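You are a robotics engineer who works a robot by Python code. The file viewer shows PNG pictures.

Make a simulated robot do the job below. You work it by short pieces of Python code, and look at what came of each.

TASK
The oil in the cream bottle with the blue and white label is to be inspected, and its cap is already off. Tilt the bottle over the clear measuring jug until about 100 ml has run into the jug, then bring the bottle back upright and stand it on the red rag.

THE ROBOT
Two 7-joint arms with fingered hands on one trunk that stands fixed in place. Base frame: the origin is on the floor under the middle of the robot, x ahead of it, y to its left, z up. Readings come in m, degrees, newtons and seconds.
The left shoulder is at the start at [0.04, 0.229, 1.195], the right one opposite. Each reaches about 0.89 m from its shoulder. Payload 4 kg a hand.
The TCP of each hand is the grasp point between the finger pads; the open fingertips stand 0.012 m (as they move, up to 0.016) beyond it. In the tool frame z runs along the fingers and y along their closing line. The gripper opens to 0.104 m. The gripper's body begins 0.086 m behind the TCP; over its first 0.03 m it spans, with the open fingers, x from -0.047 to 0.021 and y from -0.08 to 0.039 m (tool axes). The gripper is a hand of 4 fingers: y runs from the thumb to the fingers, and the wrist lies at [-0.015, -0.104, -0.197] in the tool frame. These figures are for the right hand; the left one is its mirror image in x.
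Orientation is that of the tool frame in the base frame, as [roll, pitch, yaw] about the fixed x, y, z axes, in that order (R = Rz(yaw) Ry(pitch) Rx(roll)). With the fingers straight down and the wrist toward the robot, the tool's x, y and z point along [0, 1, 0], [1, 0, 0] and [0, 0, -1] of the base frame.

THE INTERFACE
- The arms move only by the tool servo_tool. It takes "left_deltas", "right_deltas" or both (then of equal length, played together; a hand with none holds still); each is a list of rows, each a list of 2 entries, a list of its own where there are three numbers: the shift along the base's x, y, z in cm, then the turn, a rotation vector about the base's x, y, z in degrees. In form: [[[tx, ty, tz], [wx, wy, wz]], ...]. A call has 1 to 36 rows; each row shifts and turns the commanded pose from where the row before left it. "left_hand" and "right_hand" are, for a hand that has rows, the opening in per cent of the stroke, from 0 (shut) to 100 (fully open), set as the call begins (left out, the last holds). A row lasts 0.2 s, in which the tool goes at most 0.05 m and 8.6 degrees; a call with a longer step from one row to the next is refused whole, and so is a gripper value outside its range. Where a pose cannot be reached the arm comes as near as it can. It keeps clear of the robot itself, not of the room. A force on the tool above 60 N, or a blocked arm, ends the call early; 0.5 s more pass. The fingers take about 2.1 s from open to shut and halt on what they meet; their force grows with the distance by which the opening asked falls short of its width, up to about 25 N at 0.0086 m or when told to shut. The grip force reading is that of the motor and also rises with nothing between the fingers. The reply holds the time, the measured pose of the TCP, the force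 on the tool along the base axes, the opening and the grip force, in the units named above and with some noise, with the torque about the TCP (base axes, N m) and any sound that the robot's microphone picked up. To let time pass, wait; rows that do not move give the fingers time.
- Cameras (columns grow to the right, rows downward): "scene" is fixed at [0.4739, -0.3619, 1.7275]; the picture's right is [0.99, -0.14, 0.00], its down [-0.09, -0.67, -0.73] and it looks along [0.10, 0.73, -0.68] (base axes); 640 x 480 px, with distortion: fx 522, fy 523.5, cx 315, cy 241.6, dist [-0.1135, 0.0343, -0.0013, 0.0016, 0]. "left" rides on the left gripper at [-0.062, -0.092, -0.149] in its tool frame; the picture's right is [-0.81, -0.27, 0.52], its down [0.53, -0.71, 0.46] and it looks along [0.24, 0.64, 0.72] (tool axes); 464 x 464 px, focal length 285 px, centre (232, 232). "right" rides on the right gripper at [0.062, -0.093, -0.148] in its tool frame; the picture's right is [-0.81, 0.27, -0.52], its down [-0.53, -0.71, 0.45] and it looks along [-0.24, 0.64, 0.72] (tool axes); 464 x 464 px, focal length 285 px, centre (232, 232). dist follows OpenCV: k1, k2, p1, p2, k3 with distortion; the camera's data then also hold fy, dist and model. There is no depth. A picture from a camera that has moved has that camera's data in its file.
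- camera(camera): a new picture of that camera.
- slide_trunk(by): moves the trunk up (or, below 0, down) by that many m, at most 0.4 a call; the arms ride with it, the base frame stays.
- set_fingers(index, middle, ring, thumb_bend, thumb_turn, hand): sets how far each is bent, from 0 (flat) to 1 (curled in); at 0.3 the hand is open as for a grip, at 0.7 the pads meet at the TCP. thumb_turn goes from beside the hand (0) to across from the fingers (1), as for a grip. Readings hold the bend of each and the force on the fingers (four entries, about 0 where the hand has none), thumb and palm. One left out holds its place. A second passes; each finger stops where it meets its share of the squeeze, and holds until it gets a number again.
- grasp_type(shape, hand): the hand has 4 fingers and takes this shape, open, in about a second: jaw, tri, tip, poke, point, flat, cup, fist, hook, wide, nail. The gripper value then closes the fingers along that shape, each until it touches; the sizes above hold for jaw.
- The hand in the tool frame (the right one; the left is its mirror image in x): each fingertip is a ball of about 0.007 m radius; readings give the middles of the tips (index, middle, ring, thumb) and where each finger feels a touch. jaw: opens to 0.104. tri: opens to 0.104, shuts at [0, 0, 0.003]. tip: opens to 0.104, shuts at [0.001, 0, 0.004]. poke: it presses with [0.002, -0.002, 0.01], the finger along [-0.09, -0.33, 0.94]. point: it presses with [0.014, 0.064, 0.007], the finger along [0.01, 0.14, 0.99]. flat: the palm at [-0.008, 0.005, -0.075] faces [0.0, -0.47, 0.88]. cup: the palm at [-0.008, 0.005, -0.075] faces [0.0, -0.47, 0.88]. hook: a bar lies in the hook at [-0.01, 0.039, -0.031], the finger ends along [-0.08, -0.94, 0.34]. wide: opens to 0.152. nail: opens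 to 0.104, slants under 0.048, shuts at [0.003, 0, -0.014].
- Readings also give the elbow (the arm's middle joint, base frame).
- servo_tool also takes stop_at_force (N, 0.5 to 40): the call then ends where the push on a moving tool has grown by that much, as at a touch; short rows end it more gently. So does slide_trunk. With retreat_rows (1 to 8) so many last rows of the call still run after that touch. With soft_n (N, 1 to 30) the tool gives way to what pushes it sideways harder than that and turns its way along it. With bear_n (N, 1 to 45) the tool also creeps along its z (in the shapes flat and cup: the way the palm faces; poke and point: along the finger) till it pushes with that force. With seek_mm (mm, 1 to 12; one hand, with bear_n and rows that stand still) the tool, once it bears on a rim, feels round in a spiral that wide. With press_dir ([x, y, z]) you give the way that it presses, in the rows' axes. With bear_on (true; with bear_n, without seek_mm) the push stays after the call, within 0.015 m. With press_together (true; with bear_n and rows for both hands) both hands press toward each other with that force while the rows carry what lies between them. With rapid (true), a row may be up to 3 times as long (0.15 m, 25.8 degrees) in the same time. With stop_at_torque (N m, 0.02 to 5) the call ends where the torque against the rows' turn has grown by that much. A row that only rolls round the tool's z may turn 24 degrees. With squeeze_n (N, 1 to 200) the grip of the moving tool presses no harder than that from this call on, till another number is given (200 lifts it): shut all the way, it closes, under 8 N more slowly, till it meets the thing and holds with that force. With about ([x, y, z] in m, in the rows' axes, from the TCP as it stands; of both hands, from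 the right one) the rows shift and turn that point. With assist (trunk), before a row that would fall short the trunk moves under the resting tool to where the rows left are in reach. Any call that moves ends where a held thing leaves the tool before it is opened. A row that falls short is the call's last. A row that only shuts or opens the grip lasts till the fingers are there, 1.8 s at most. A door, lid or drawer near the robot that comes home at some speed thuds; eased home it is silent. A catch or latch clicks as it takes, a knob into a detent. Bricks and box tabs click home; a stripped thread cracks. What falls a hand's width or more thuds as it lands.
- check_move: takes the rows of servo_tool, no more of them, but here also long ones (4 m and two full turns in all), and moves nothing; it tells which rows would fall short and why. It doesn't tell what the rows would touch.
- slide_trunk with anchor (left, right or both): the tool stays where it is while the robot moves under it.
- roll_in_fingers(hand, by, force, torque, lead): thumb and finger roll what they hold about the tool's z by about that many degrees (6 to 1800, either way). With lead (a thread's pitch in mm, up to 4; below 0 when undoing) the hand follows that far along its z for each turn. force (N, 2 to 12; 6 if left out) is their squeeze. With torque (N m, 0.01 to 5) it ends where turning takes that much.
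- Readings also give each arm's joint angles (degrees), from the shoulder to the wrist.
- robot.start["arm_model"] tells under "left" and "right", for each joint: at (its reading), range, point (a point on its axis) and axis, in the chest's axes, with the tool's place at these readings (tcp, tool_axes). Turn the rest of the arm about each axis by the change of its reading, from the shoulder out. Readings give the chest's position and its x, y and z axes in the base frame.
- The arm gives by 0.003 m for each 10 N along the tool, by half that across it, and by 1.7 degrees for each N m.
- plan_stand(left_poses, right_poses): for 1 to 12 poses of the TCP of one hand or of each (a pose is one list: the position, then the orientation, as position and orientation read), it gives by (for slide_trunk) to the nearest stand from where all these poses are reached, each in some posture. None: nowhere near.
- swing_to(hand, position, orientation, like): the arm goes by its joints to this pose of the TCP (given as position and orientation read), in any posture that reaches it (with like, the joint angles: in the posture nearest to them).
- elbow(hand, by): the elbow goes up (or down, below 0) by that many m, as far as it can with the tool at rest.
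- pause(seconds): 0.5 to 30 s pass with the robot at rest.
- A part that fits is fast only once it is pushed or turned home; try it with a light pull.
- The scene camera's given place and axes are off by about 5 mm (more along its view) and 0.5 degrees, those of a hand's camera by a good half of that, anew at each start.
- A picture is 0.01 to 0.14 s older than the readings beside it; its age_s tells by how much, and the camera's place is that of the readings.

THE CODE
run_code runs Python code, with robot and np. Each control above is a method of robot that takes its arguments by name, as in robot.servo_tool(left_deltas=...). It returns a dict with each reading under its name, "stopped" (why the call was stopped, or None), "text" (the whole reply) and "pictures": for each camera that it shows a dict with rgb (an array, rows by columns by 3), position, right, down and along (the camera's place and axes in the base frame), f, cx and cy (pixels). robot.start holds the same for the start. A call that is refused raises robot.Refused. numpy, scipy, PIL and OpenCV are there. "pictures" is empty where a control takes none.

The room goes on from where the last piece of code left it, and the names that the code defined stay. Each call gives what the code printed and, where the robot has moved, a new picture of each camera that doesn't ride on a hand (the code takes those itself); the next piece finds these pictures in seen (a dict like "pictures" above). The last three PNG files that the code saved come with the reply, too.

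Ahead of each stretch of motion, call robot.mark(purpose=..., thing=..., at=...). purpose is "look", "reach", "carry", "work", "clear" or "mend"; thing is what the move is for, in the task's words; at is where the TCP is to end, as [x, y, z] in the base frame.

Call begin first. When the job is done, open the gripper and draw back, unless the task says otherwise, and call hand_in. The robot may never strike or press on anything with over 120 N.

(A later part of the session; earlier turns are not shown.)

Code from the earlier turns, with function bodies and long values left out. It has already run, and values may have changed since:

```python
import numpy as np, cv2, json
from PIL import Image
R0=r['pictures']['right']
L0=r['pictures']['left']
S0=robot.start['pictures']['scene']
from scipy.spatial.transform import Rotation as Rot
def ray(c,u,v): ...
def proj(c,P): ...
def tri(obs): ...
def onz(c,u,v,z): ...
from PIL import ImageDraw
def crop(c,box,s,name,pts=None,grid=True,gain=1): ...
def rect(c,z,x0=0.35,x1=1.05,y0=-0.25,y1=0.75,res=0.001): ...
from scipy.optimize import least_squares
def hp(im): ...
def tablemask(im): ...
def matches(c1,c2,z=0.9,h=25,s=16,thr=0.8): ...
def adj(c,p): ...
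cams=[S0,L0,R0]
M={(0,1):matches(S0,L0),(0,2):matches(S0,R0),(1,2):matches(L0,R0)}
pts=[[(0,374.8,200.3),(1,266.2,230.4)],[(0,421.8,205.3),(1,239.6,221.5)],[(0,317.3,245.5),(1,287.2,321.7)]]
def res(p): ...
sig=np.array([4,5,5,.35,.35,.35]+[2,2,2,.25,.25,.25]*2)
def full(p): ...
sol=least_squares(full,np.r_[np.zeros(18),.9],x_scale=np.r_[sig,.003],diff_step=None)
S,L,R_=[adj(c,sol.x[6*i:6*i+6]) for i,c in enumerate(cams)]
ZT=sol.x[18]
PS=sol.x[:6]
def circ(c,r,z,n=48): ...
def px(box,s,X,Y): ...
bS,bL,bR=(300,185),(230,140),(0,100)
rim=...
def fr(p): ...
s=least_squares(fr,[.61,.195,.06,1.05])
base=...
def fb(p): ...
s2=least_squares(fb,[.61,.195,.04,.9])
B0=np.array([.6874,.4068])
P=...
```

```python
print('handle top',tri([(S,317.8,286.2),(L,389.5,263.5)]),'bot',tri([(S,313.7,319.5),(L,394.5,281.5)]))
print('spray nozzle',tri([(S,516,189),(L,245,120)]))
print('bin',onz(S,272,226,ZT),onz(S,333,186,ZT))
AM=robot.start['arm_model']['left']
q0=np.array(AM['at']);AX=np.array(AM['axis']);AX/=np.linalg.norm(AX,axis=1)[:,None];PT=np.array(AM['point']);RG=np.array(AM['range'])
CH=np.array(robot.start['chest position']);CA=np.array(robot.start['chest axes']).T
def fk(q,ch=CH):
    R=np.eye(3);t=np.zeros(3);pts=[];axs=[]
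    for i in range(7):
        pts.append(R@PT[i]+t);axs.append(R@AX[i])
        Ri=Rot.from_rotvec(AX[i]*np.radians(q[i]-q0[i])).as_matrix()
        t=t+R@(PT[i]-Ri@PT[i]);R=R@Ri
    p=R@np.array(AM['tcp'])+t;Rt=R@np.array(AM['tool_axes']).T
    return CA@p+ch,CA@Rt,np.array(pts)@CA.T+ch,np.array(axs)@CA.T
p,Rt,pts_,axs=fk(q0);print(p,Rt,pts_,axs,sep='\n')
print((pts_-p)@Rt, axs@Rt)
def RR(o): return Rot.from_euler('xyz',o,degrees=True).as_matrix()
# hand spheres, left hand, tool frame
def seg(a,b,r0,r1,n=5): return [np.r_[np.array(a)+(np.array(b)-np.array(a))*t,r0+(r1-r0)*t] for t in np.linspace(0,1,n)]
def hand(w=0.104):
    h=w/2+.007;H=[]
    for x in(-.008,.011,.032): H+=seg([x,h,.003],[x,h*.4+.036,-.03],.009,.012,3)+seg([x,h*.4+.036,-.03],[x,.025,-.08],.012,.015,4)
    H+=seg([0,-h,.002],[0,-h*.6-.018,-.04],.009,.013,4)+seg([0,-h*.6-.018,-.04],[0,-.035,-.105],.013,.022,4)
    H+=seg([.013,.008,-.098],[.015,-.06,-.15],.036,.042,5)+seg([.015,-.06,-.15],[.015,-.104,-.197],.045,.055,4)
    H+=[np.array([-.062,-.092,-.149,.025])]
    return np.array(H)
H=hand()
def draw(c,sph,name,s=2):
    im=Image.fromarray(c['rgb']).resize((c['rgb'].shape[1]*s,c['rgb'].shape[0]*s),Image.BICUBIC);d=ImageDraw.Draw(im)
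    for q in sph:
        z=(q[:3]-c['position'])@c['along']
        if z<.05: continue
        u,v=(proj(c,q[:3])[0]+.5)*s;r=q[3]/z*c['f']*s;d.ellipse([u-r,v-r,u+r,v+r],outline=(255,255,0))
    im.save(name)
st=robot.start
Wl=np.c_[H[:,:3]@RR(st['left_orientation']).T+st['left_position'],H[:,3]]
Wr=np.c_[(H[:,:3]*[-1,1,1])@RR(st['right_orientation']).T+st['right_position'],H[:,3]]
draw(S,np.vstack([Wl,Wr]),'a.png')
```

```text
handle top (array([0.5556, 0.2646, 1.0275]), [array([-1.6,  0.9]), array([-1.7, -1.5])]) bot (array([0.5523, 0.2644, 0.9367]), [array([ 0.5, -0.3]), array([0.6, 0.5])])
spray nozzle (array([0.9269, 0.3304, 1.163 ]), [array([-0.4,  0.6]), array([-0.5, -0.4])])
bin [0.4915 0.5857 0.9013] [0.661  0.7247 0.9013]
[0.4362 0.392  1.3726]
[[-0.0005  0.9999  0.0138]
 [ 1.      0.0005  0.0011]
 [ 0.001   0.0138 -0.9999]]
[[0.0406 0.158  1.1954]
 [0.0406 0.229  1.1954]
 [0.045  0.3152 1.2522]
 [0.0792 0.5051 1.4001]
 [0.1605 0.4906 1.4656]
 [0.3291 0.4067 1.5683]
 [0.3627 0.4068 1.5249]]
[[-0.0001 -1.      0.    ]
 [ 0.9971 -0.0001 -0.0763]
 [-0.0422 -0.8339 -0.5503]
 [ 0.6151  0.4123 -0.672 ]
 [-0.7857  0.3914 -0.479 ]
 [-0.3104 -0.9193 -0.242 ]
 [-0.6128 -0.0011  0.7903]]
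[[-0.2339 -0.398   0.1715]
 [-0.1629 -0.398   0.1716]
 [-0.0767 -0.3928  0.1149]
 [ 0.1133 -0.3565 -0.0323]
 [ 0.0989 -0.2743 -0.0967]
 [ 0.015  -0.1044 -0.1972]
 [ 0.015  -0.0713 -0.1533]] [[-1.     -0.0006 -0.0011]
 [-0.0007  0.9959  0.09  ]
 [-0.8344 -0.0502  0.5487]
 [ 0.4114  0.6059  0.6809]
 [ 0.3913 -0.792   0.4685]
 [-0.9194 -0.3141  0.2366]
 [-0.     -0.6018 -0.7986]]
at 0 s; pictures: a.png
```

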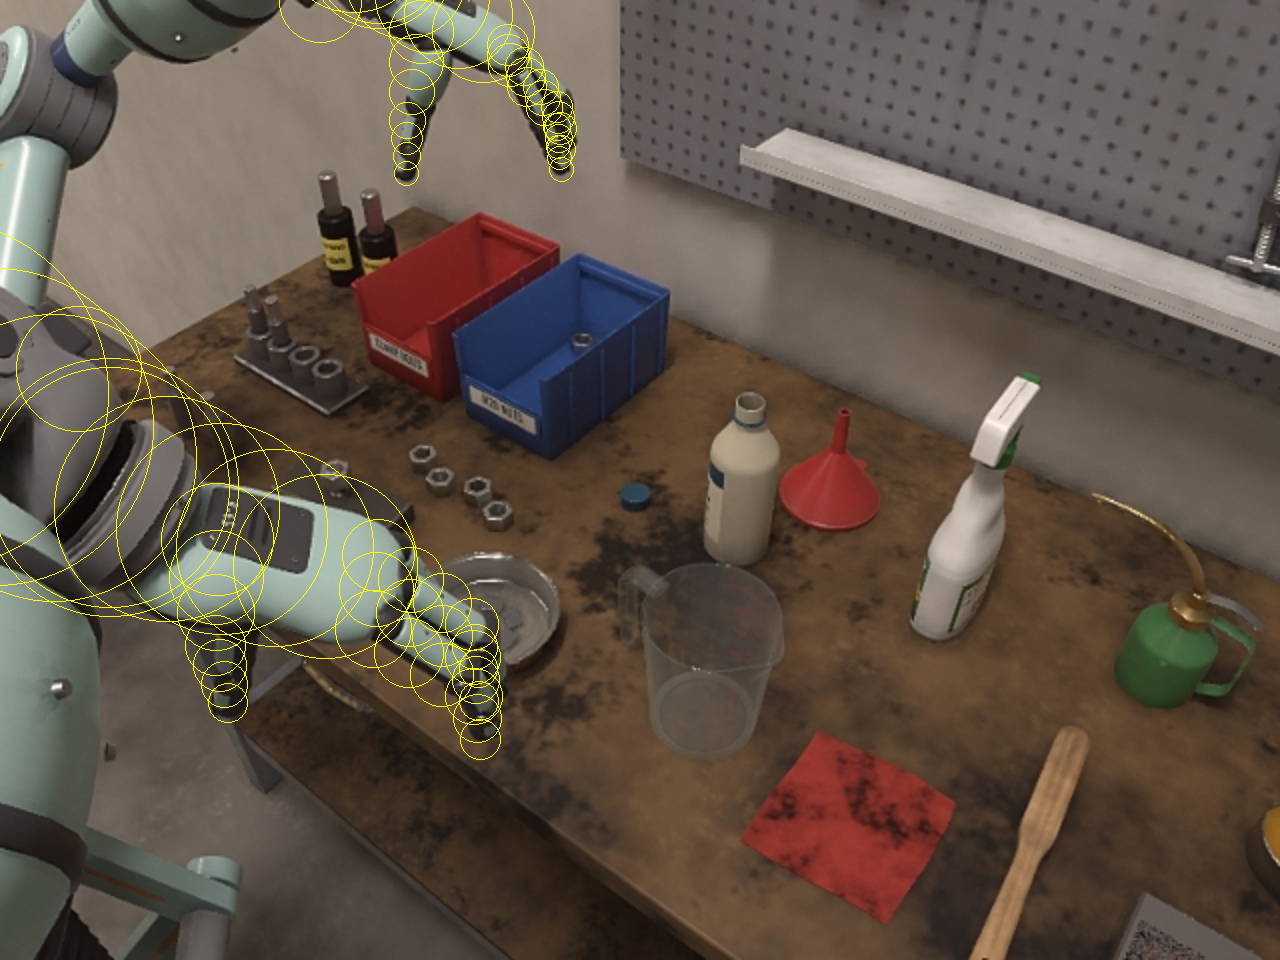

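```python
CA=Rot.from_rotvec([0,0.0272,0]).as_matrix();CH=CH+np.array([0.016,0,-0.002])
def fk2(q): return fk(q,CH)
print(fk2(q0)[0])
JUG=np.array([.6132,.1945]);RAG=np.array([.721,.0665]);ZR=1.047
def Rgrip(psi,de):
    a,d=np.radians(psi),np.radians(de)
    z=np.array([np.cos(a)*np.cos(d),np.sin(a)*np.cos(d),-np.sin(d)]);y=np.array([-np.sin(a),np.cos(a),0]);return np.c_[np.cross(y,z),y,z]
def hd(a): return np.array([np.cos(np.radians(a)),np.sin(np.radians(a)),0])
# obstacles as point clouds
jug=np.vstack([circ(JUG,.049+.010*t,ZT+.146*t,60) for t in np.linspace(0,1,20)]+[[[.66,.1415,1.047],[.665,.155,1.047],[.647,.138,1.047],[.656,.146,1.03]]])
hp_=np.array([.553,.265]);handle=np.vstack([circ(hp_,.011,z,10) for z in np.linspace(.93,1.04,12)]+[circ(JUG+(hp_-JUG)*t,.011,1.04,10) for t in(.7,.8,.9)])
funnel=np.vstack([circ([.8095,.468],r,z,30) for r,z in((.058,.905),(.045,.925),(.03,.945),(.012,.97),(.008,1.0),(.006,1.027))])
spray=np.vstack([circ([.895,.295],.055,z,30) for z in np.linspace(.9,1.18,12)])
tray=circ([.42,.31],.085,.93,40)
bn=np.array([[*(np.array([.4915,.5857])+a*np.array([.17,.139])+b*np.array([-.085,.104])),z] for a in np.linspace(0,1,12) for b in np.linspace(0,2.2,12) for z in(.95,1.02)])
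OBS=dict(jug=jug,handle=handle,funnel=funnel,spray=spray,tray=tray,bin=bn)
from scipy.spatial import cKDTree
TR={k:cKDTree(v) for k,v in OBS.items()}
def clear(sph):
    d={k:float((t.query(sph[:,:3])[0]-sph[:,3]).min()) for k,t in TR.items()}
    d['table']=float((sph[:,2]-sph[:,3]).min()-ZT);return d
def hw(p,R,w=.104):
    H=hand(w);return np.c_[H[:,:3]@R.T+p,H[:,3]]
def ik(p,R,q,wq=None):
    q=np.array(q,float)
    for _ in range(60):
        pp,RR_,P,A=fk2(q)
        e=np.r_[p-pp,Rot.from_matrix(R@RR_.T).as_rotvec()*.3]
        if np.linalg.norm(e)<1e-5: break
        J=np.vstack([np.cross(A,pp-P).T,A.T*.3])
        dq=J.T@np.linalg.solve(J@J.T+1e-4*np.eye(6),e)
        dq*=min(1,.2/abs(dq).max())
        q=np.clip(q+np.degrees(dq),RG[:,0],RG[:,1])
    return q,np.linalg.norm(e),P[3],P[5]
HG=.088;DEEP=.012
def bottle_tf(psi,de):
    "tool pose relative to bottle base frame"
    return hd(psi)*DEEP+[0,0,HG],Rgrip(psi,de)
def pourpose(phi,beta,de,th,lip):
    # bottle tips toward heading phi; the tool heading is phi+90-beta
    t,R=bottle_tf(phi+90-beta,de)
    T=Rot.from_rotvec(hd(phi+90)*np.radians(th)).as_matrix()
    l=hd(phi)*.014+[0,0,.199]
    base=lip-T@l
    return base+T@t,T@R,base,T
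prof=[(0,.0345),(.02,.0345),(.04,.0345),(.06,.0345),(.08,.0345),(.1,.0345),(.11,.0345),(.12,.0345),(.13,.0345),(.14,.0345),(.15,.031),(.16,.024),(.17,.017),(.178,.016),(.19,.014),(.199,.014)]
BP=np.vstack([circ([0,0],r,z,24) for z,r in prof])
def bs(base,T): return np.c_[BP@T.T+base,np.zeros(len(BP))]
f=lambda d:{k:round(v*1000) for k,v in d.items() if v<.07}
for de in(10,15):
  for psi in(-15,-25,-35):
    t,R=bottle_tf(psi,de);p=np.r_[B0,ZT]+t
    print('grasp',de,psi,f(clear(hw(p,R))),'pre',f(clear(hw(p-hd(psi)*.08+[0,0,.02],R))))
  for psi in(-10,0,10,20):
    t,R=bottle_tf(psi,de);p=np.r_[RAG,ZT]+t
    print('set',de,psi,f(clear(hw(p,R))),'back',f(clear(hw(p-hd(psi)*.07+[0,0,.04],R))))
for phi in(-100,-110,-120,-130):
  for beta in(0,15,28):
    o=[]
    for th,h in((60,.07),(75,.05),(90,.04)):
        p,R,b,T=pourpose(phi,beta,15,th,np.r_[JUG,ZR+h]-hd(phi)*.012)
        o.append((f(clear(hw(p,R,.069))),round(clear(bs(b,T))['jug']*1000)))
    print(phi,beta,o)
```

```text
[0.4545 0.392  1.3648]
grasp 10 -15 {'handle': 48, 'funnel': 53, 'tray': 24, 'table': 47} pre {'tray': 45, 'table': 67}
grasp 10 -25 {'funnel': 46, 'tray': 25, 'table': 47} pre {'tray': 48, 'table': 67}
grasp 10 -35 {'funnel': 41, 'tray': 36, 'table': 47} pre {'bin': 54, 'table': 67}
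set 10 -10 {'jug': 16, 'table': 47} back {'jug': -8}
set 10 0 {'jug': 30, 'table': 47} back {'jug': 2}
set 10 10 {'jug': 38, 'table': 47} back {'jug': 15}
set 10 20 {'jug': 38, 'table': 47} back {'jug': 27}
grasp 15 -15 {'handle': 46, 'funnel': 56, 'tray': 41, 'table': 47} pre {'tray': 59, 'table': 67}
grasp 15 -25 {'funnel': 48, 'tray': 42, 'table': 47} pre {'tray': 64, 'table': 67}
grasp 15 -35 {'funnel': 42, 'tray': 51, 'table': 47} pre {'bin': 55, 'table': 67}
set 15 -10 {'jug': 16, 'table': 47} back {'jug': -9}
set 15 0 {'jug': 30, 'table': 47} back {'jug': 1}
set 15 10 {'jug': 37, 'table': 47} back {'jug': 15}
set 15 20 {'jug': 37, 'table': 47} back {'jug': 27}
-100 0 [({'jug': 17, 'handle': -5, 'tray': 22, 'table': 46}, 17), ({'jug': 33, 'handle': 5, 'tray': 24, 'table': 35}, 16), ({'jug': 37, 'handle': 18, 'tray': 32, 'table': 41}, 23)]
-100 15 [({'jug': 23, 'handle': 13}, 17), ({'jug': 38, 'handle': 22}, 16), ({'jug': 50, 'handle': 34}, 23)]
-100 28 [({'jug': 27, 'handle': 24}, 17), ({'jug': 42, 'handle': 32}, 16), ({'jug': 54, 'handle': 45}, 23)]
-110 0 [({'jug': 17, 'handle': 2, 'tray': 30, 'table': 46}, 17), ({'jug': 33, 'handle': 12, 'tray': 19, 'table': 35}, 16), ({'jug': 37, 'handle': 5, 'tray': 17, 'table': 41}, 23)]
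-110 15 [({'jug': 23, 'handle': 23}, 17), ({'jug': 38, 'handle': 30, 'tray': 65}, 16), ({'jug': 50, 'handle': 23, 'tray': 69}, 23)]
-110 28 [({'jug': 27, 'handle': 36}, 17), ({'jug': 42, 'handle': 45}, 16), ({'jug': 54, 'handle': 42}, 23)]
-120 0 [({'jug': 17, 'handle': 4, 'tray': 24, 'table': 46}, 17), ({'jug': 33, 'handle': 4, 'tray': 7, 'table': 35}, 15), ({'jug': 37, 'handle': -6, 'tray': 13, 'table': 41}, 23)]
-120 15 [({'jug': 23, 'handle': 28, 'tray': 64}, 17), ({'jug': 38, 'handle': 17, 'tray': 55}, 15), ({'jug': 50, 'handle': 13, 'tray': 63}, 23)]
-120 28 [({'jug': 27, 'handle': 49}, 17), ({'jug': 42, 'handle': 39}, 15), ({'jug': 54, 'handle': 34}, 23)]
-130 0 [({'jug': 17, 'handle': 4, 'tray': 17, 'table': 46}, 17), ({'jug': 33, 'handle': -8, 'tray': 9, 'table': 35}, 16), ({'jug': 37, 'handle': -9, 'tray': 25, 'table': 41}, 23)]
-130 15 [({'jug': 23, 'handle': 23, 'tray': 61}, 17), ({'jug': 38, 'handle': 10, 'tray': 58}, 16), ({'jug': 50, 'handle': 10, 'tray': 69}, 23)]
-130 28 [({'jug': 27, 'handle': 49}, 17), ({'jug': 42, 'handle': 35}, 16), ({'jug': 54, 'handle': 31}, 23)]
at 0 s; pictures: none, as the robot has not moved
```

```python
from scipy.spatial.transform import Slerp
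def ease(n,a=.3):
    t=(np.arange(n)+.5)/n;v=np.minimum(1,np.minimum(t/a,(1-t)/a));v=np.sin(v*np.pi/2)
    return np.cumsum(v)/v.sum()
def bez(P,t):
    P=[np.array(p,float) for p in P]
    while len(P)>1: P=[a+(b-a)*t for a,b in zip(P[:-1],P[1:])]
    return P[0]
def slerp(Ra,Rb,t): return Rot.from_rotvec(Rot.from_matrix(Rb@Ra.T).as_rotvec()*t).as_matrix()@Ra
def rows_of(start,poses):
    p,R=start;out=[]
    for p2,R2 in poses:
        out.append([list(map(float,(p2-p)*100)),list(map(float,Rot.from_matrix(R2@R.T).as_rotvec(degrees=True)))]);p,R=p2,R2
    return out
def mx(rows): return max(np.linalg.norm(r[0]) for r in rows),max(np.linalg.norm(r[1]) for r in rows)
DE=15;PSI=-25;PHI=-115;BETA=30;PSS=15
cur=(np.array(st['left_position']),RR(st['left_orientation']))
t,RGp=bottle_tf(PSI,DE);PG=np.r_[B0,ZT]+t
PRE=PG-hd(PSI)*.095+[0,0,.03]
print(PG,PRE,np.degrees(Rot.from_matrix(RGp@cur[1].T).magnitude()))
reach=[(bez([cur[0],cur[0]+[.06,.03,-.15],PRE-hd(PSI)*.05+[0,0,.08],PRE],s),slerp(cur[1],RGp,s)) for s in ease(24,.25)]
rows=rows_of(cur,reach);print(mx(rows))
def sim(poses,q,w=.104,every=2):
    for i,(p,R) in enumerate(poses):
        q,e,el,wr=ik(p,R,q)
        arm=np.array(seg(el,wr,.06,.05,8))
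        if i%every==0 or i==len(poses)-1: print(i,np.round(p,3),np.round(q),round(e,4),'el',np.round(el,2),f(clear(np.vstack([hw(p,R,w),arm]))))
    return q
q=sim(reach,q0,every=3)
q=sim([(PG,RGp)],q)
pour=[pourpose(PHI,BETA,DE,th,np.r_[JUG,ZR+h]-hd(PHI)*d)[:2] for th,h,d in((0,.13,.16),(15,.13,.11),(30,.12,.07),(45,.1,.035),(60,.07,.012),(75,.05,.012),(90,.04,.012))]
q=sim(pour,q,.069,1)
t,RS=bottle_tf(PSS,DE);PSET=np.r_[RAG,ZT]+t
back=pour[::-1][1:5]+[(np.array([.70,.2,1.16]),Rgrip(-20,DE)),(PSET+[0,0,.12],RS),(PSET,RS)]
q=sim(back,q,.069,1)
print(robot.check_move(left_deltas=rows)['text'])
print(robot.check_move(left_deltas=rows_of(cur,reach[3::4]+[(PG,RGp)]+pour+back))['text'])
```

```text
[0.6983 0.4017 0.9893] [0.6122 0.4419 1.0193] 96.07268175082966
(np.float64(2.314384227057605), np.float64(4.886385620364597))
0 [0.456 0.393 1.362] [ -4. 123.  41.  92. 114. -84.  24.] 0.0 el [0.1  0.51 1.39] {}
3 [0.472 0.401 1.322] [ -3. 116.  38.  99. 108. -77.  33.] 0.0 el [0.09 0.53 1.36] {}
6 [0.498 0.415 1.26 ] [ -2. 104.  33. 108.  96. -68.  47.] 0.0 el [0.09 0.56 1.29] {}
9 [0.523 0.429 1.202] [ -2.  91.  29. 114.  81. -62.  60.] 0.0 el [0.08 0.57 1.22] {}
12 [0.547 0.439 1.148] [ -5.  80.  26. 117.  65. -55.  74.] 0.0 el [0.08 0.57 1.15] {}
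15 [0.57  0.446 1.1  ] [ -4.  71.  18. 118.  46. -47.  91.] 0.0 el [0.08 0.56 1.09] {}
18 [0.592 0.447 1.056] [  0.  57.  11. 116.  28. -46. 103.] 0.0 el [0.09 0.52 1.01] {'table': 47}
21 [0.609 0.443 1.026] [  3.  43.   9. 114.  15. -44. 109.] 0.0 el [0.1  0.47 0.95] {'bin': 64, 'table': -15}
23 [0.612 0.442 1.019] [  4.  40.   9. 113.  12. -44. 110.] 0.0 el [0.1  0.45 0.93] {'bin': 66, 'table': -27}
0 [0.698 0.402 0.989] [ 19.  31.  -2.  98.   3. -40. 109.] 0.0 el [0.18 0.41 0.92] {'funnel': 48, 'tray': 4, 'table': -38}
0 [0.694 0.342 1.066] [ 36.  57. -28.  94.  62. -25.  83.] 0.0 el [0.19 0.51 1.05] {'jug': 66}
1 [0.685 0.323 1.072] [ 34.  56. -25. 100.  44. -26.  85.] 0.0 el [0.19 0.51 1.04] {'jug': 45}
2 [0.679 0.31  1.075] [ 32.  55. -24. 104.  31. -28.  82.] 0.0 el [0.19 0.5  1.03] {'jug': 34, 'handle': 67, 'table': 69}
3 [0.673 0.298 1.074] [ 30.  54. -24. 107.  19. -28.  77.] 0.0 el [0.19 0.5  1.02] {'jug': 26, 'handle': 54, 'table': 60}
4 [0.67  0.292 1.068] [ 29.  53. -25. 109.   8. -26.  72.] 0.0 el [0.18 0.5  1.01] {'jug': 27, 'handle': 44, 'table': 51}
5 [0.674 0.3   1.076] [ 30.  54. -26. 108.   0. -23.  65.] 0.0 el [0.18 0.5  1.02] {'jug': 43, 'handle': 46, 'table': 57}
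6 [0.675 0.302 1.095] [ 32.  56. -28. 109.  -6. -21.  59.] 0.0 el [0.19 0.5  1.03] {'jug': 55, 'handle': 41, 'table': 68}
0 [0.674 0.3   1.076] [ 30.  54. -26. 108.   0. -23.  65.] 0.0 el [0.18 0.5  1.02] {'jug': 43, 'handle': 46, 'table': 58}
1 [0.67  0.292 1.068] [ 29.  53. -25. 109.   8. -26.  72.] 0.0 el [0.18 0.5  1.01] {'jug': 27, 'handle': 44, 'table': 52}
2 [0.673 0.298 1.074] [ 31.  54. -24. 107.  19. -28.  78.] 0.0 el [0.19 0.5  1.02] {'jug': 26, 'handle': 54, 'table': 61}
3 [0.679 0.31  1.075] [ 32.  55. -25. 104.  31. -27.  83.] 0.0 el [0.19 0.51 1.03] {'jug': 34, 'handle': 67}
4 [0.7  0.2  1.16] [ 43.  11. -20. 110. -19. -81. 112.] 0.0 el [0.31 0.29 0.96] {'tray': -16, 'table': 0}
5 [0.733 0.07  1.109] [ 58. -18. -32.  59. -61. -99. 147.] 0.0 el [0.34 0.11 1.04] {'jug': 43}
6 [0.733 0.07  0.989] [ 50. -18. -35.  50. -62. -93. 162.] 0.0 el [0.32 0.11 1.  ] {'jug': 43, 'table': 42}
every row is in reach
left fingertips at the last pose, as now bent (base frame): [[0.638, 0.492, 1.025], [0.635, 0.495, 1.008], [0.628, 0.499, 0.993], [0.586, 0.387, 1.02]]
every row is in reach
left fingertips at the last pose, as now bent (base frame): [[0.719, 0.126, 0.995], [0.715, 0.126, 0.978], [0.707, 0.125, 0.963], [0.747, 0.013, 0.989]]
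at 0 s; pictures: scene
```

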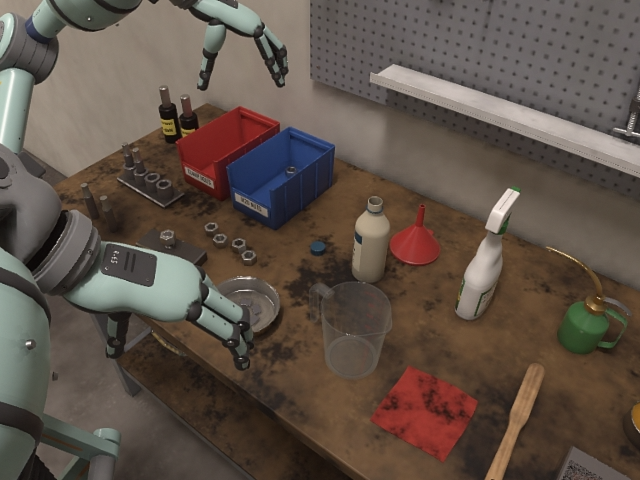

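```python
print('rods',onz(S,96,219,ZT),onz(S,109,229,ZT),'block',onz(S,170,258,ZT),'sockets',onz(S,150,192,ZT),'edge',onz(S,300,440,ZT),onz(S,55,188,ZT))
PRE=PG-hd(PSI)*.125+[0,0,.085]
reach=[(bez([cur[0],cur[0]+[.05,.03,-.12],PRE+[-.02,.01,.07],PRE],s),slerp(cur[1],RGp,s)) for s in ease(17,.25)]
rows=rows_of(cur,reach);print(mx(rows))
q=sim(reach,q0,every=4)
robot.mark(purpose='reach',thing='cream oil bottle',at=[float(x) for x in PG])
r=robot.servo_tool(left_deltas=rows,left_hand=100)
CMD=reach[-1]
def show(r):
    print('stopped',r['stopped'],'t',r['clock'])
    for k in('left_position','left_orientation','left_ft_force','left_torque','left_grip_width','left_gripper_force','left_finger forces','left_joint angles','left_elbow','chest position'): print(' ',k,r.get(k))
show(r);print(r['text'][:300])
L1=robot.camera(camera='left')['pictures']['left']
P=np.vstack([circ(B0,.014,1.1004),circ(B0,.0345,.905),circ(B0,.0345,1.04),circ(JUG,.059,ZR),circ(JUG,.049,.902)])
crop(L1,(0,0,464,464),2,'a.png',P)
```

```text
rods [0.0579 0.667  0.9013] [0.0973 0.6244 0.9013] block [0.2544 0.5051 0.9013] sockets [0.1828 0.7604 0.9013] edge [0.4996 0.0407 0.9013] [-0.0801  0.8139  0.9013]
(np.float64(2.732074142961571), np.float64(6.891846724917219))
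0 [0.457 0.393 1.36 ] [ -4. 123.  41.  93. 113. -83.  24.] 0.0 el [0.1  0.51 1.39] {}
4 [0.493 0.416 1.279] [ -1. 106.  34. 106.  98. -70.  46.] 0.0 el [0.09 0.56 1.3 ] {}
8 [0.536 0.441 1.19 ] [ -1.  83.  28. 116.  71. -60.  71.] 0.0 el [0.08 0.57 1.17] {}
12 [0.571 0.455 1.114] [ -2.  64.  20. 120.  39. -51.  99.] 0.0 el [0.08 0.54 1.05] {}
16 [0.585 0.455 1.074] [  1.  46.  15. 120.  20. -50. 111.] 0.0 el [0.09 0.48 0.96] {'table': 1}
stopped None t 3.9
  left_position [0.5853, 0.4539, 1.0742]
  left_orientation [179.8, 74.8, 154.8]
  left_ft_force [-0.4, 0.1, -0.9]
  left_torque [-0.01, -0.02, 0.0]
  left_grip_width 0.1039
  left_gripper_force 0.1
  left_finger forces [0.0, 0.0, 0.0, 0.0, 0.0, 0.0]
  left_joint angles [-1.1, 52.9, 12.9, 120.1, 17.3, -48.4, 119.8]
  left_elbow [0.0654, 0.5068, 0.9929]
  chest position [0.0165, 0.0001, 1.1948]
clock: 3.9
left_position: [0.5853, 0.4539, 1.0742]
left_orientation: [179.8, 74.8, 154.8]
left_ft_force: [-0.4, 0.1, -0.9]
left_torque: [-0.01, -0.02, 0.0]
left_grip_width: 0.1039
left_gripper_force: 0.1
left_shape: jaw
left_bend: [0.3, 0.3, 0.3, 0.3, 0.97]
left_finger forces: [0.0, 0.0, 0.0, 0.0, 0
at 4 s; pictures: scene, a.png
```

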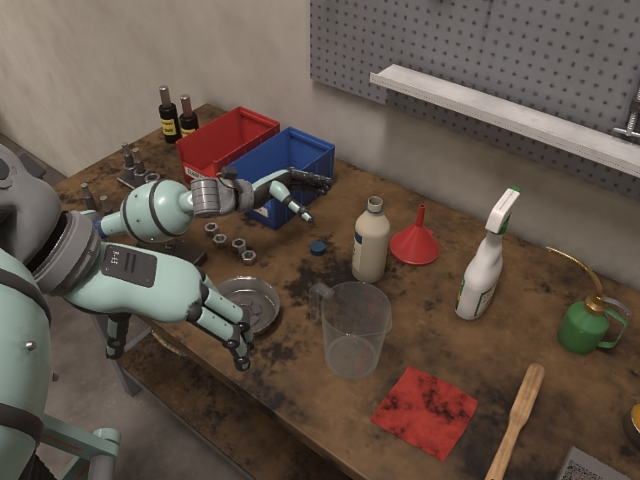

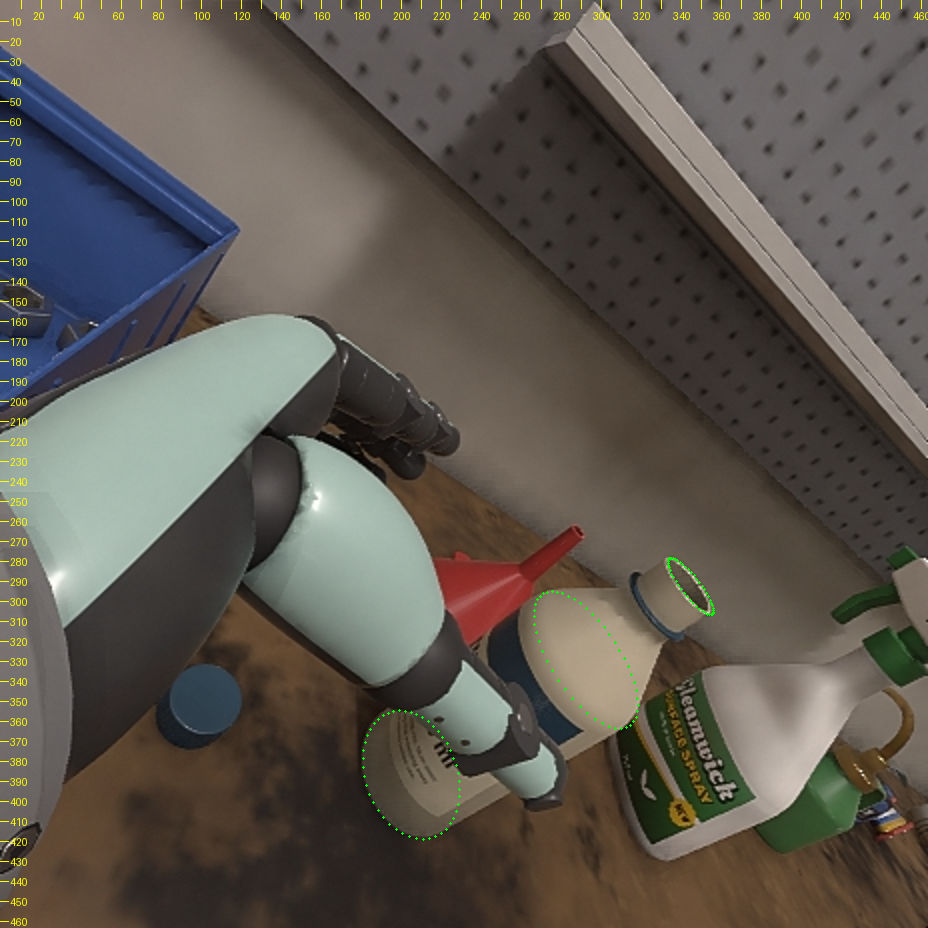

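```python
qn=np.array(r['left_joint angles']);print(fk2(qn)[0],fk2(qn)[2][3])
def swivel(q,dz):
    p,R,P,A=fk2(q);z=P[3][2]+dz;q=np.array(q,float)
    for _ in range(400):
        pp,RR_,P,A=fk2(q)
        if abs(P[3][2]-z)<.003: break
        J=np.vstack([np.cross(A,pp-P).T,A.T]);n=np.linalg.svd(J)[2][-1]
        s=np.sign(fk2(q+n*.5)[2][3][2]-P[3][2])*np.sign(z-P[3][2])
        q=ik(p,R,q+s*n*1.0)[0]
    return q
def dense(keys,n=4):
    out=[]
    for (a,Ra),(b,Rb) in zip(keys[:-1],keys[1:]):
        out+=[(a+(b-a)*s,slerp(Ra,Rb,s)) for s in np.linspace(0,1,n+1)[1:]]
    return out
for dz in(.12,.2):
    print('dz',dz)
    q=swivel(qn,dz);print(np.round(q))
    keys=[CMD,(PG,RGp)]+pour+back
    d=dense(keys,6)
    sim([d[0]]+d,q,.069,6)
```

```text
[0.5848 0.4547 1.0739] [0.0797 0.5079 0.9898]
dz 0.12
[ -9.  76.   5. 120.   5. -43. 154.]
0 [0.604 0.446 1.06 ] [  4.  73.  -8. 117.   3. -44. 153.] 0.0 el [0.09 0.56 1.09] {}
6 [0.698 0.402 0.989] [ 25.  50. -26.  98.  -5. -41. 142.] 0.0 el [0.18 0.49 1.  ] {'funnel': 57, 'tray': 38, 'table': 34}
12 [0.694 0.342 1.066] [ 58.  68. -61.  94.  47. -12. 112.] 0.0 el [0.2  0.54 1.12] {'jug': 66}
18 [0.685 0.323 1.072] [ 49.  66. -51. 100.  27. -18. 114.] 0.0 el [0.19 0.53 1.1 ] {'jug': 45}
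24 [0.679 0.31  1.075] [ 46.  65. -47. 104.  14. -22. 111.] 0.0 el [0.19 0.53 1.09] {'jug': 34, 'handle': 67}
30 [0.673 0.298 1.074] [ 44.  64. -46. 107.   2. -25. 106.] 0.0 el [0.19 0.53 1.08] {'jug': 26, 'handle': 54}
36 [0.67  0.292 1.068] [ 42.  63. -45. 109. -10. -26. 101.] 0.0 el [0.19 0.52 1.07] {'jug': 27, 'handle': 44}
42 [0.674 0.3   1.076] [ 42.  63. -46. 108. -19. -25.  95.] 0.0 el [0.19 0.53 1.07] {'jug': 43, 'handle': 46}
48 [0.675 0.302 1.095] [ 44.  64. -48. 109. -26. -24.  87.] 0.0 el [0.19 0.53 1.08] {'jug': 55, 'handle': 41}
54 [0.674 0.3   1.076] [ 42.  63. -46. 108. -19. -25.  95.] 0.0 el [0.19 0.53 1.07] {'jug': 43, 'handle': 46}
60 [0.67  0.292 1.068] [ 42.  63. -45. 109. -10. -26. 101.] 0.0 el [0.19 0.52 1.07] {'jug': 27, 'handle': 44}
66 [0.673 0.298 1.074] [ 44.  64. -46. 107.   2. -25. 106.] 0.0 el [0.19 0.53 1.08] {'jug': 26, 'handle': 54}
72 [0.679 0.31  1.075] [ 46.  65. -47. 104.  14. -22. 111.] 0.0 el [0.19 0.53 1.09] {'jug': 34, 'handle': 67}
78 [0.7  0.2  1.16] [ 53.  28. -39. 110.  -8. -86. 132.] 0.0 el [0.32 0.38 1.02] {'tray': 38, 'table': 60}
84 [0.733 0.07  1.109] [  65.  -10.  -52.   59.  -39. -108.  155.] 0.0 el [0.37 0.15 1.07] {'jug': 43}
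90 [0.733 0.07  0.989] [  57.  -11.  -55.   50.  -40. -101.  168.] 0.0 el [0.34 0.14 1.02] {'jug': 43, 'table': 47}
dz 0.2
[-13.  87.   1. 120.  -2. -43. 172.]
0 [0.604 0.446 1.06 ] [  6.  77. -14. 117.   1. -43. 159.] 0.0 el [0.09 0.56 1.11] {}
6 [0.698 0.402 0.989] [ 27.  52. -28.  98.  -6. -41. 145.] 0.0 el [0.18 0.49 1.  ] {'funnel': 57, 'tray': 41, 'table': 42}
12 [0.694 0.342 1.066] [ 59.  68. -64.  94.  45. -11. 115.] 0.0 el [0.2  0.54 1.12] {'jug': 66}
18 [0.685 0.323 1.072] [ 51.  67. -53. 100.  26. -18. 116.] 0.0 el [0.19 0.54 1.1 ] {'jug': 45}
24 [0.679 0.31  1.075] [ 48.  65. -49. 104.  12. -22. 113.] 0.0 el [0.19 0.53 1.1 ] {'jug': 34, 'handle': 67}
30 [0.673 0.298 1.074] [ 45.  64. -48. 107.   0. -25. 109.] 0.0 el [0.19 0.53 1.09] {'jug': 26, 'handle': 54}
36 [0.67  0.292 1.068] [ 43.  63. -47. 109. -12. -27. 103.] 0.0 el [0.19 0.53 1.08] {'jug': 27, 'handle': 44}
42 [0.674 0.3   1.076] [ 44.  64. -48. 108. -21. -25.  97.] 0.0 el [0.19 0.53 1.08] {'jug': 43, 'handle': 46}
48 [0.675 0.302 1.095] [ 46.  64. -50. 109. -27. -25.  90.] 0.0 el [0.19 0.53 1.09] {'jug': 55, 'handle': 41}
54 [0.674 0.3   1.076] [ 44.  64. -48. 108. -21. -25.  97.] 0.0 el [0.19 0.53 1.08] {'jug': 43, 'handle': 46}
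60 [0.67  0.292 1.068] [ 43.  63. -47. 109. -12. -27. 103.] 0.0 el [0.19 0.53 1.08] {'jug': 27, 'handle': 44}
66 [0.673 0.298 1.074] [ 45.  64. -48. 107.   0. -25. 109.] 0.0 el [0.19 0.53 1.09] {'jug': 26, 'handle': 54}
72 [0.679 0.31  1.075] [ 48.  65. -49. 104.  12. -22. 113.] 0.0 el [0.19 0.53 1.1 ] {'jug': 34, 'handle': 67}
78 [0.7  0.2  1.16] [ 54.  30. -41. 110.  -7. -86. 134.] 0.0 el [0.32 0.38 1.03] {'tray': 46, 'table': 67}
84 [0.733 0.07  1.109] [  66.   -9.  -53.   59.  -36. -109.  156.] 0.0 el [0.37 0.15 1.07] {'jug': 43}
90 [0.733 0.07  0.989] [  58.  -11.  -56.   50.  -38. -102.  169.] 0.0 el [0.35 0.14 1.03] {'jug': 43, 'table': 47}
at 4 s; pictures: none, as the robot has not moved
```

```python
S1=adj(seen['scene'],PS)
crop(S,(60,130,270,300),5,'a.png',gain=1.6)
pp,_,Pj,_=fk2(qn)
arm=np.array(seg(Pj[3],Pj[5],.06,.06,8))
draw(S1,np.vstack([arm,hw(*CMD)]),'b.png',3)
Image.open('b.png').crop((150,400,1100,900)).save('b.png')
```

```text
at 4 s; pictures: a.png, b.png
```

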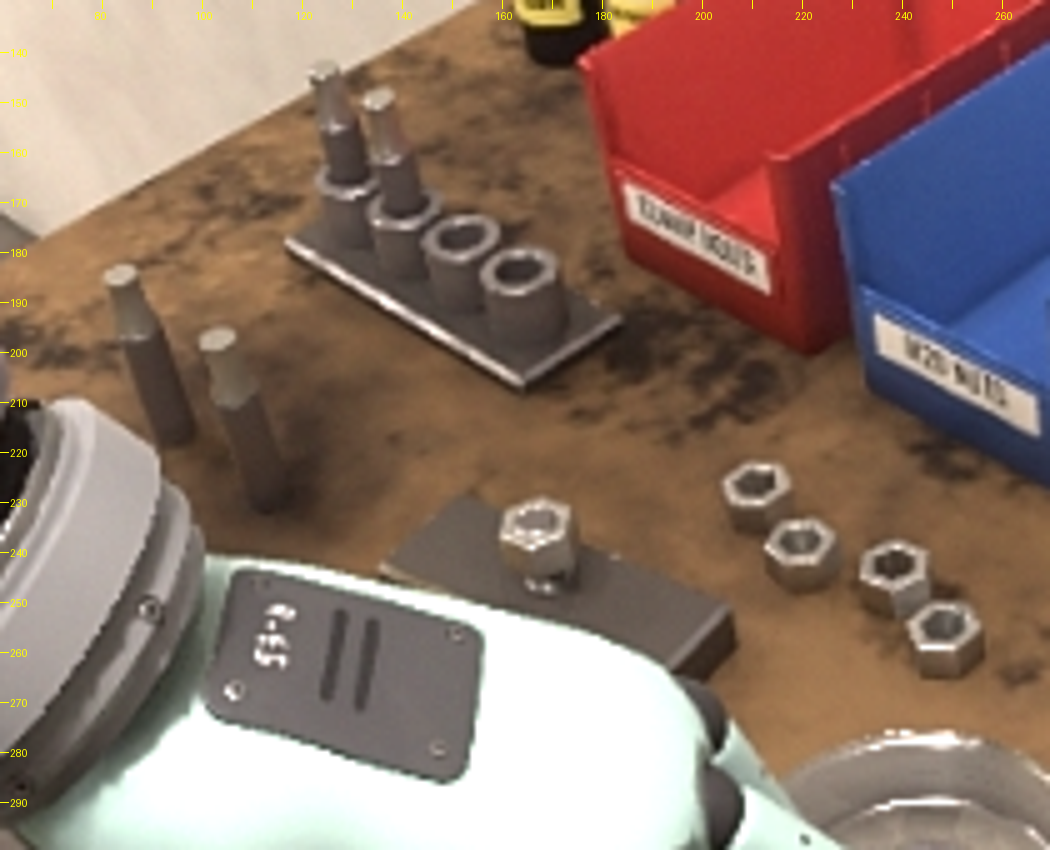

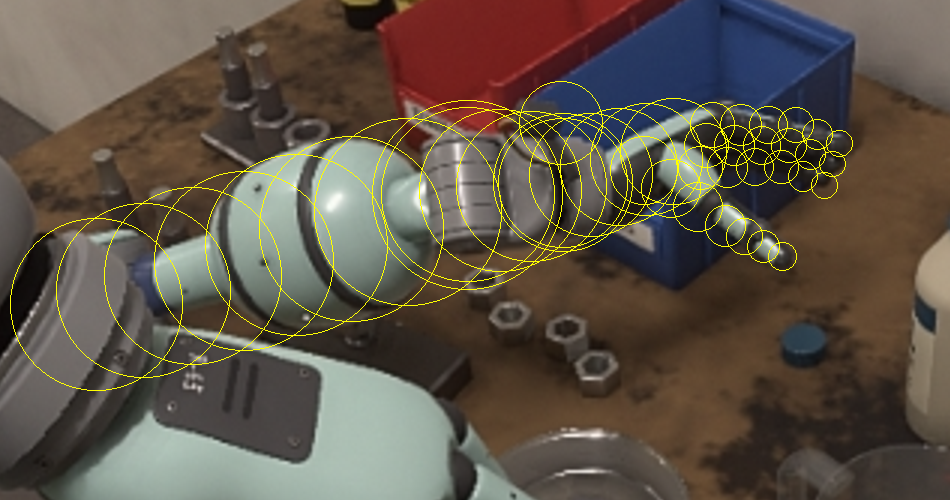

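```python
for z in(.95,.96,.97): print(onz(S,167,233.5,z))
for z in(.98,1.0,1.02): print(onz(S,103,197,z))
print(onz(S,113,229,ZT),onz(S,206,259,ZT),onz(S,206,251,ZT+.025))
OBS['block']=np.vstack([circ([.257,.5],.017,.96,12),circ([.257,.5],.07,.928,24)])
OBS['punch']=np.vstack([circ(c,.012,z,8) for c in([.106,.624],[.056,.672]) for z in(.95,.975,1.0)])
OBS['tab']=np.array([[x,y,ZT] for x in np.arange(-.1,.9,.01) for y in np.arange(-.3,.8,.01) if x+y*.83>.52])
TR={k:cKDTree(v) for k,v in OBS.items()}
def armsph(el,wr): return np.array([np.r_[el+(wr-el)*t,r] for t,r in((0,.055),(.15,.045),(.3,.045),(.42,.062),(.52,.062),(.62,.058),(.8,.04),(1,.048))])
CH0=CH.copy()
def run(keys,q,n=5,verbose=False):
    worst={};emax=0;qs=[]
    for i,(p,R) in enumerate(dense(keys,n)):
        q,e,el,wr=ik(p,R,q);emax=max(emax,e);qs.append(q)
        c=clear(armsph(el,wr));c.pop('table')
        for k,v in c.items(): worst[k]=min(worst.get(k,1),v)
        if verbose and i%n==n-1: print(np.round(p,3),np.round(q),round(e,4),np.round(el,2),f(c))
    qs=np.array(qs)
    return f(worst),round(emax,4),'q2min',round(qs[:,1].min()),'q6',round(qs[:,5].min()),round(qs[:,5].max()),'q7max',round(qs[:,6].max()),'q4min',round(qs[:,3].min())
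def keysfor(de,psi,pss,phi=-115,beta=30):
    t,Rg=bottle_tf(psi,de);pg=np.r_[B0,ZT]+t
    pour=[pourpose(phi,beta,de,th,np.r_[JUG,ZR+h]-hd(phi)*d)[:2] for th,h,d in((15,.13,.11),(30,.12,.07),(45,.1,.035),(60,.07,.012),(75,.05,.012),(90,.04,.012))]
    t,Rs=bottle_tf(pss,de);ps=np.r_[RAG,ZT]+t
    return [CMD,(pg-hd(psi)*.06+[0,0,.02],Rg),(pg,Rg),(pg+[0,0,.05],Rg)]+pour+pour[::-1][1:5]+[(np.array([.70,.2,1.16]),Rgrip(-20,de)),(ps+[0,0,.12],Rs),(ps,Rs)]
for tz in(0,.06,.1):
  for dz in(0,.12):
    CH=CH0.copy();q=qn
    for s in np.linspace(0,tz,5): CH=CH0+[0,0,s];q=ik(*CMD,q)[0]
    if dz: q=swivel(q,dz)
    for de in(15,23):
        print(tz,dz,de,run(keysfor(de,-22,10),q,3))
CH=CH0.copy()
```

```text
[0.2545 0.5337 0.95  ]
[0.2573 0.5222 0.96  ]
[0.2601 0.5106 0.97  ]
[0.0995 0.6487 0.98  ]
[0.1094 0.6216 1.    ]
[0.1194 0.5945 1.02  ]
[0.1072 0.6231 0.9013] [0.3362 0.492  0.9013] [0.3396 0.4914 0.9263]
0 0 15 ({'tray': -7, 'block': -24, 'punch': 65, 'tab': -24}, np.float64(0.0), 'q2min', -13, 'q6', -98, -21, 'q7max', 159, 'q4min', 58)
0 0 23 ({'tray': 15, 'block': -22, 'punch': 57, 'tab': 0}, np.float64(0.0), 'q2min', -11, 'q6', -105, -31, 'q7max', 154, 'q4min', 58)
0 0.12 15 ({'tray': 30, 'block': 2, 'punch': 33, 'tab': 34}, np.float64(0.0), 'q2min', -8, 'q6', -105, -19, 'q7max', 164, 'q4min', 58)
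0 0.12 23 ({'tray': 53, 'block': 14, 'punch': 40, 'tab': 54}, np.float64(0.0), 'q2min', -7, 'q6', -109, -30, 'q7max', 159, 'q4min', 58)
0.06 0 15 ({'tray': 13, 'block': 14, 'tab': 15}, np.float64(0.0), 'q2min', -18, 'q6', -89, -16, 'q7max', 166, 'q4min', 49)
0.06 0 23 ({'tray': 35, 'block': 21, 'tab': 31}, np.float64(0.0), 'q2min', -15, 'q6', -98, -25, 'q7max', 159, 'q4min', 51)
0.06 0.12 15 ({'tray': 43, 'block': 26, 'punch': 63, 'tab': 63}, np.float64(0.0), 'q2min', -11, 'q6', -101, -14, 'q7max', 171, 'q4min', 49)
0.06 0.12 23 ({'tray': 67, 'block': 47}, np.float64(0.0), 'q2min', -10, 'q6', -105, -23, 'q7max', 165, 'q4min', 51)
0.1 0 15 ({'tray': 23, 'block': 32, 'tab': 44}, np.float64(0.0035), 'q2min', -22, 'q6', -83, -11, 'q7max', 172, 'q4min', 39)
0.1 0 23 ({'tray': 45, 'block': 43, 'tab': 57}, np.float64(0.0), 'q2min', -18, 'q6', -92, -20, 'q7max', 164, 'q4min', 43)
0.1 0.12 15 ({'tray': 48, 'block': 42}, np.float64(0.0109), 'q2min', -18, 'q6', -98, -11, 'q7max', 172, 'q4min', 39)
0.1 0.12 23 ({'block': 64}, np.float64(0.0), 'q2min', -12, 'q6', -102, -19, 'q7max', 170, 'q4min', 43)
at 4 s; pictures: none, as the robot has not moved
```

```python
DE=21;PSI=-22;DEEP=.015
t,RGp=bottle_tf(PSI,DE);PG=np.r_[B0,ZT]+t
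robot.mark(purpose='reach',thing='cream oil bottle',at=[float(x) for x in PG])
r=robot.slide_trunk(by=0.10,anchor='left');show(r)
CH=CH0+[0,0,r['chest position'][2]-1.195];qn=np.array(r['left_joint angles'])
print(fk2(qn)[0])
print(run(keysfor(DE,PSI,10),qn,4,True))
```

```text
stopped None t 6.1
  left_position [0.585, 0.4553, 1.0737]
  left_orientation [-179.0, 74.8, 156.0]
  left_ft_force [0.1, -0.8, 0.2]
  left_torque [-0.02, 0.0, 0.02]
  left_grip_width 0.1039
  left_gripper_force 0.1
  left_finger forces [0.0, 0.0, 0.0, 0.0, 0.0, 0.1]
  left_joint angles [-6.7, 43.4, 10.0, 113.1, 6.9, -35.7, 119.4]
  left_elbow [0.0417, 0.47, 1.0433]
  chest position [0.018, -0.001, 1.2933]
[0.583  0.4546 1.0709]
[0.646 0.424 1.009] [  7.  34.  -2. 101.  -4. -39. 117.] 0.0 [0.12 0.42 1.01] {'block': 41, 'tab': 63}
[0.701 0.401 0.989] [ 17.  28.  -7.  88.  -8. -36. 116.] 0.0 [0.17 0.39 1.01] {'tray': 39, 'block': 49, 'tab': 53}
[0.701 0.401 1.039] [ 19.  31.  -7.  94.  -3. -43. 114.] 0.0 [0.18 0.41 1.02] {'block': 52, 'tab': 65}
[0.686 0.32  1.071] [ 30.  54. -33.  95.  30. -21.  93.] 0.0 [0.18 0.5  1.12] {}
[0.68  0.308 1.074] [ 26.  51. -28. 100.  14. -24.  89.] 0.0 [0.18 0.49 1.1 ] {}
[0.675 0.296 1.073] [ 23.  48. -26. 103.  -0. -26.  84.] 0.0 [0.17 0.48 1.08] {}
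[0.672 0.29  1.067] [ 20.  45. -24. 104. -14. -24.  79.] 0.0 [0.17 0.46 1.06] {}
[0.676 0.299 1.075] [ 19.  43. -23. 103. -25. -20.  74.] 0.0 [0.16 0.46 1.06] {}
[0.677 0.3   1.094] [ 19.  43. -22. 103. -34. -18.  68.] 0.0 [0.17 0.46 1.05] {}
[0.676 0.299 1.075] [ 19.  43. -23. 103. -25. -20.  74.] 0.0 [0.16 0.46 1.06] {}
[0.672 0.29  1.067] [ 20.  45. -24. 104. -14. -24.  79.] 0.0 [0.17 0.46 1.06] {}
[0.675 0.296 1.073] [ 23.  48. -26. 103.  -0. -26.  84.] 0.0 [0.17 0.48 1.08] {}
[0.68  0.308 1.074] [ 26.  51. -28. 100.  14. -24.  89.] 0.0 [0.18 0.49 1.1 ] {}
[0.7  0.2  1.16] [ 33.  10. -19. 107. -23. -75. 111.] 0.0 [0.26 0.28 1.02] {'tray': 61, 'tab': 65}
[0.736 0.069 1.109] [ 48. -18. -29.  60. -62. -90. 148.] 0.0 [0.31 0.11 1.09] {}
[0.736 0.069 0.989] [ 46. -19. -30.  41. -64. -83. 166.] 0.0 [0.3  0.1  1.08] {}
({'tray': 39, 'block': 41, 'tab': 53}, np.float64(0.0), 'q2min', -19, 'q6', -90, -18, 'q7max', 166, 'q4min', 41)
at 6 s; pictures: scene
```

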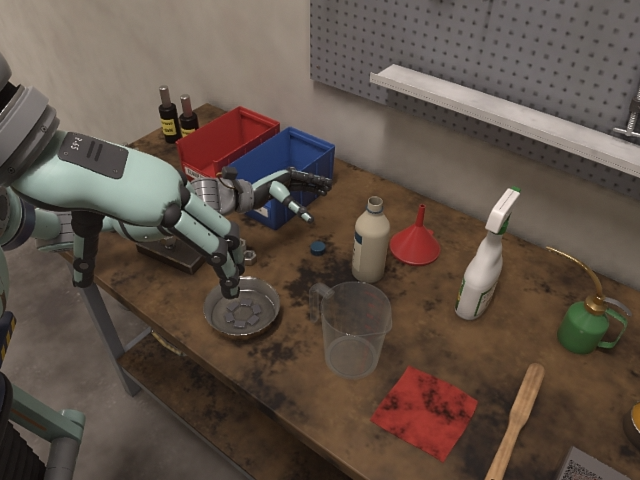

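```python
def meas(r): return np.array(r['left_position']),RR(r['left_orientation'])
c0=meas(r)
ap=[(bez([c0[0],PG-hd(PSI)*.10+[0,0,.035],PG-hd(PSI)*.06+[0,0,.005],PG],s),slerp(c0[1],RGp,min(1,s*1.7))) for s in ease(11,.35)]
rows=rows_of(c0,ap);print(mx(rows))
bt=cKDTree(np.vstack([circ(B0,np.interp(z,*zip(*prof)),ZT+z,60) for z in np.arange(0,.2,.004)]))
print([round(1000*(bt.query(hw(*a)[:,:3])[0]-hw(*a)[:,3]).min()) for a in ap])
Z=[[0,0,0],[0,0,0]]
robot.mark(purpose='reach',thing='cream oil bottle',at=[float(x) for x in PG])
r=robot.servo_tool(left_deltas=rows);show(r);CMD=ap[-1]
print(r['left_fingertips'])
L2=robot.camera(camera='left')['pictures']['left']
P=np.vstack([circ(B0,.014,1.1004),circ(B0,.0345,.905),circ(B0,.0345,1.04)])
crop(L2,(0,0,464,464),2,'a.png',P)
S2=adj(robot.camera(camera='scene')['pictures']['scene'],PS)
crop(S2,(230,170,450,330),5,'b.png',P,gain=1.4)
```

```text
(np.float64(1.917745263539255), np.float64(1.3443416569917397))
[84, 77, 65, 54, 43, 33, 23, 17, 14, 9, 7]
stopped None t 9.4
  left_position [0.6968, 0.4008, 0.9923]
  left_orientation [179.3, 69.1, 157.5]
  left_ft_force [-0.6, 0.6, -0.6]
  left_torque [-0.01, 0.03, 0.02]
  left_grip_width 0.1039
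  left_gripper_force 0.1
  left_finger forces [0.0, 0.1, 0.1, 0.0, 0.0, 0.1]
  left_joint angles [16.3, 27.9, -6.0, 89.6, -8.9, -36.3, 115.6]
  left_elbow [0.1561, 0.3853, 1.0086]
  chest position [0.0175, 0.0003, 1.2938]
[[-0.0064, 0.0579, 0.0038], [0.0105, 0.0584, 0.0038], [0.0277, 0.0604, -0.0003], [-0.0007, -0.0587, 0.0022]]
at 9 s; pictures: scene, a.png, b.png
```

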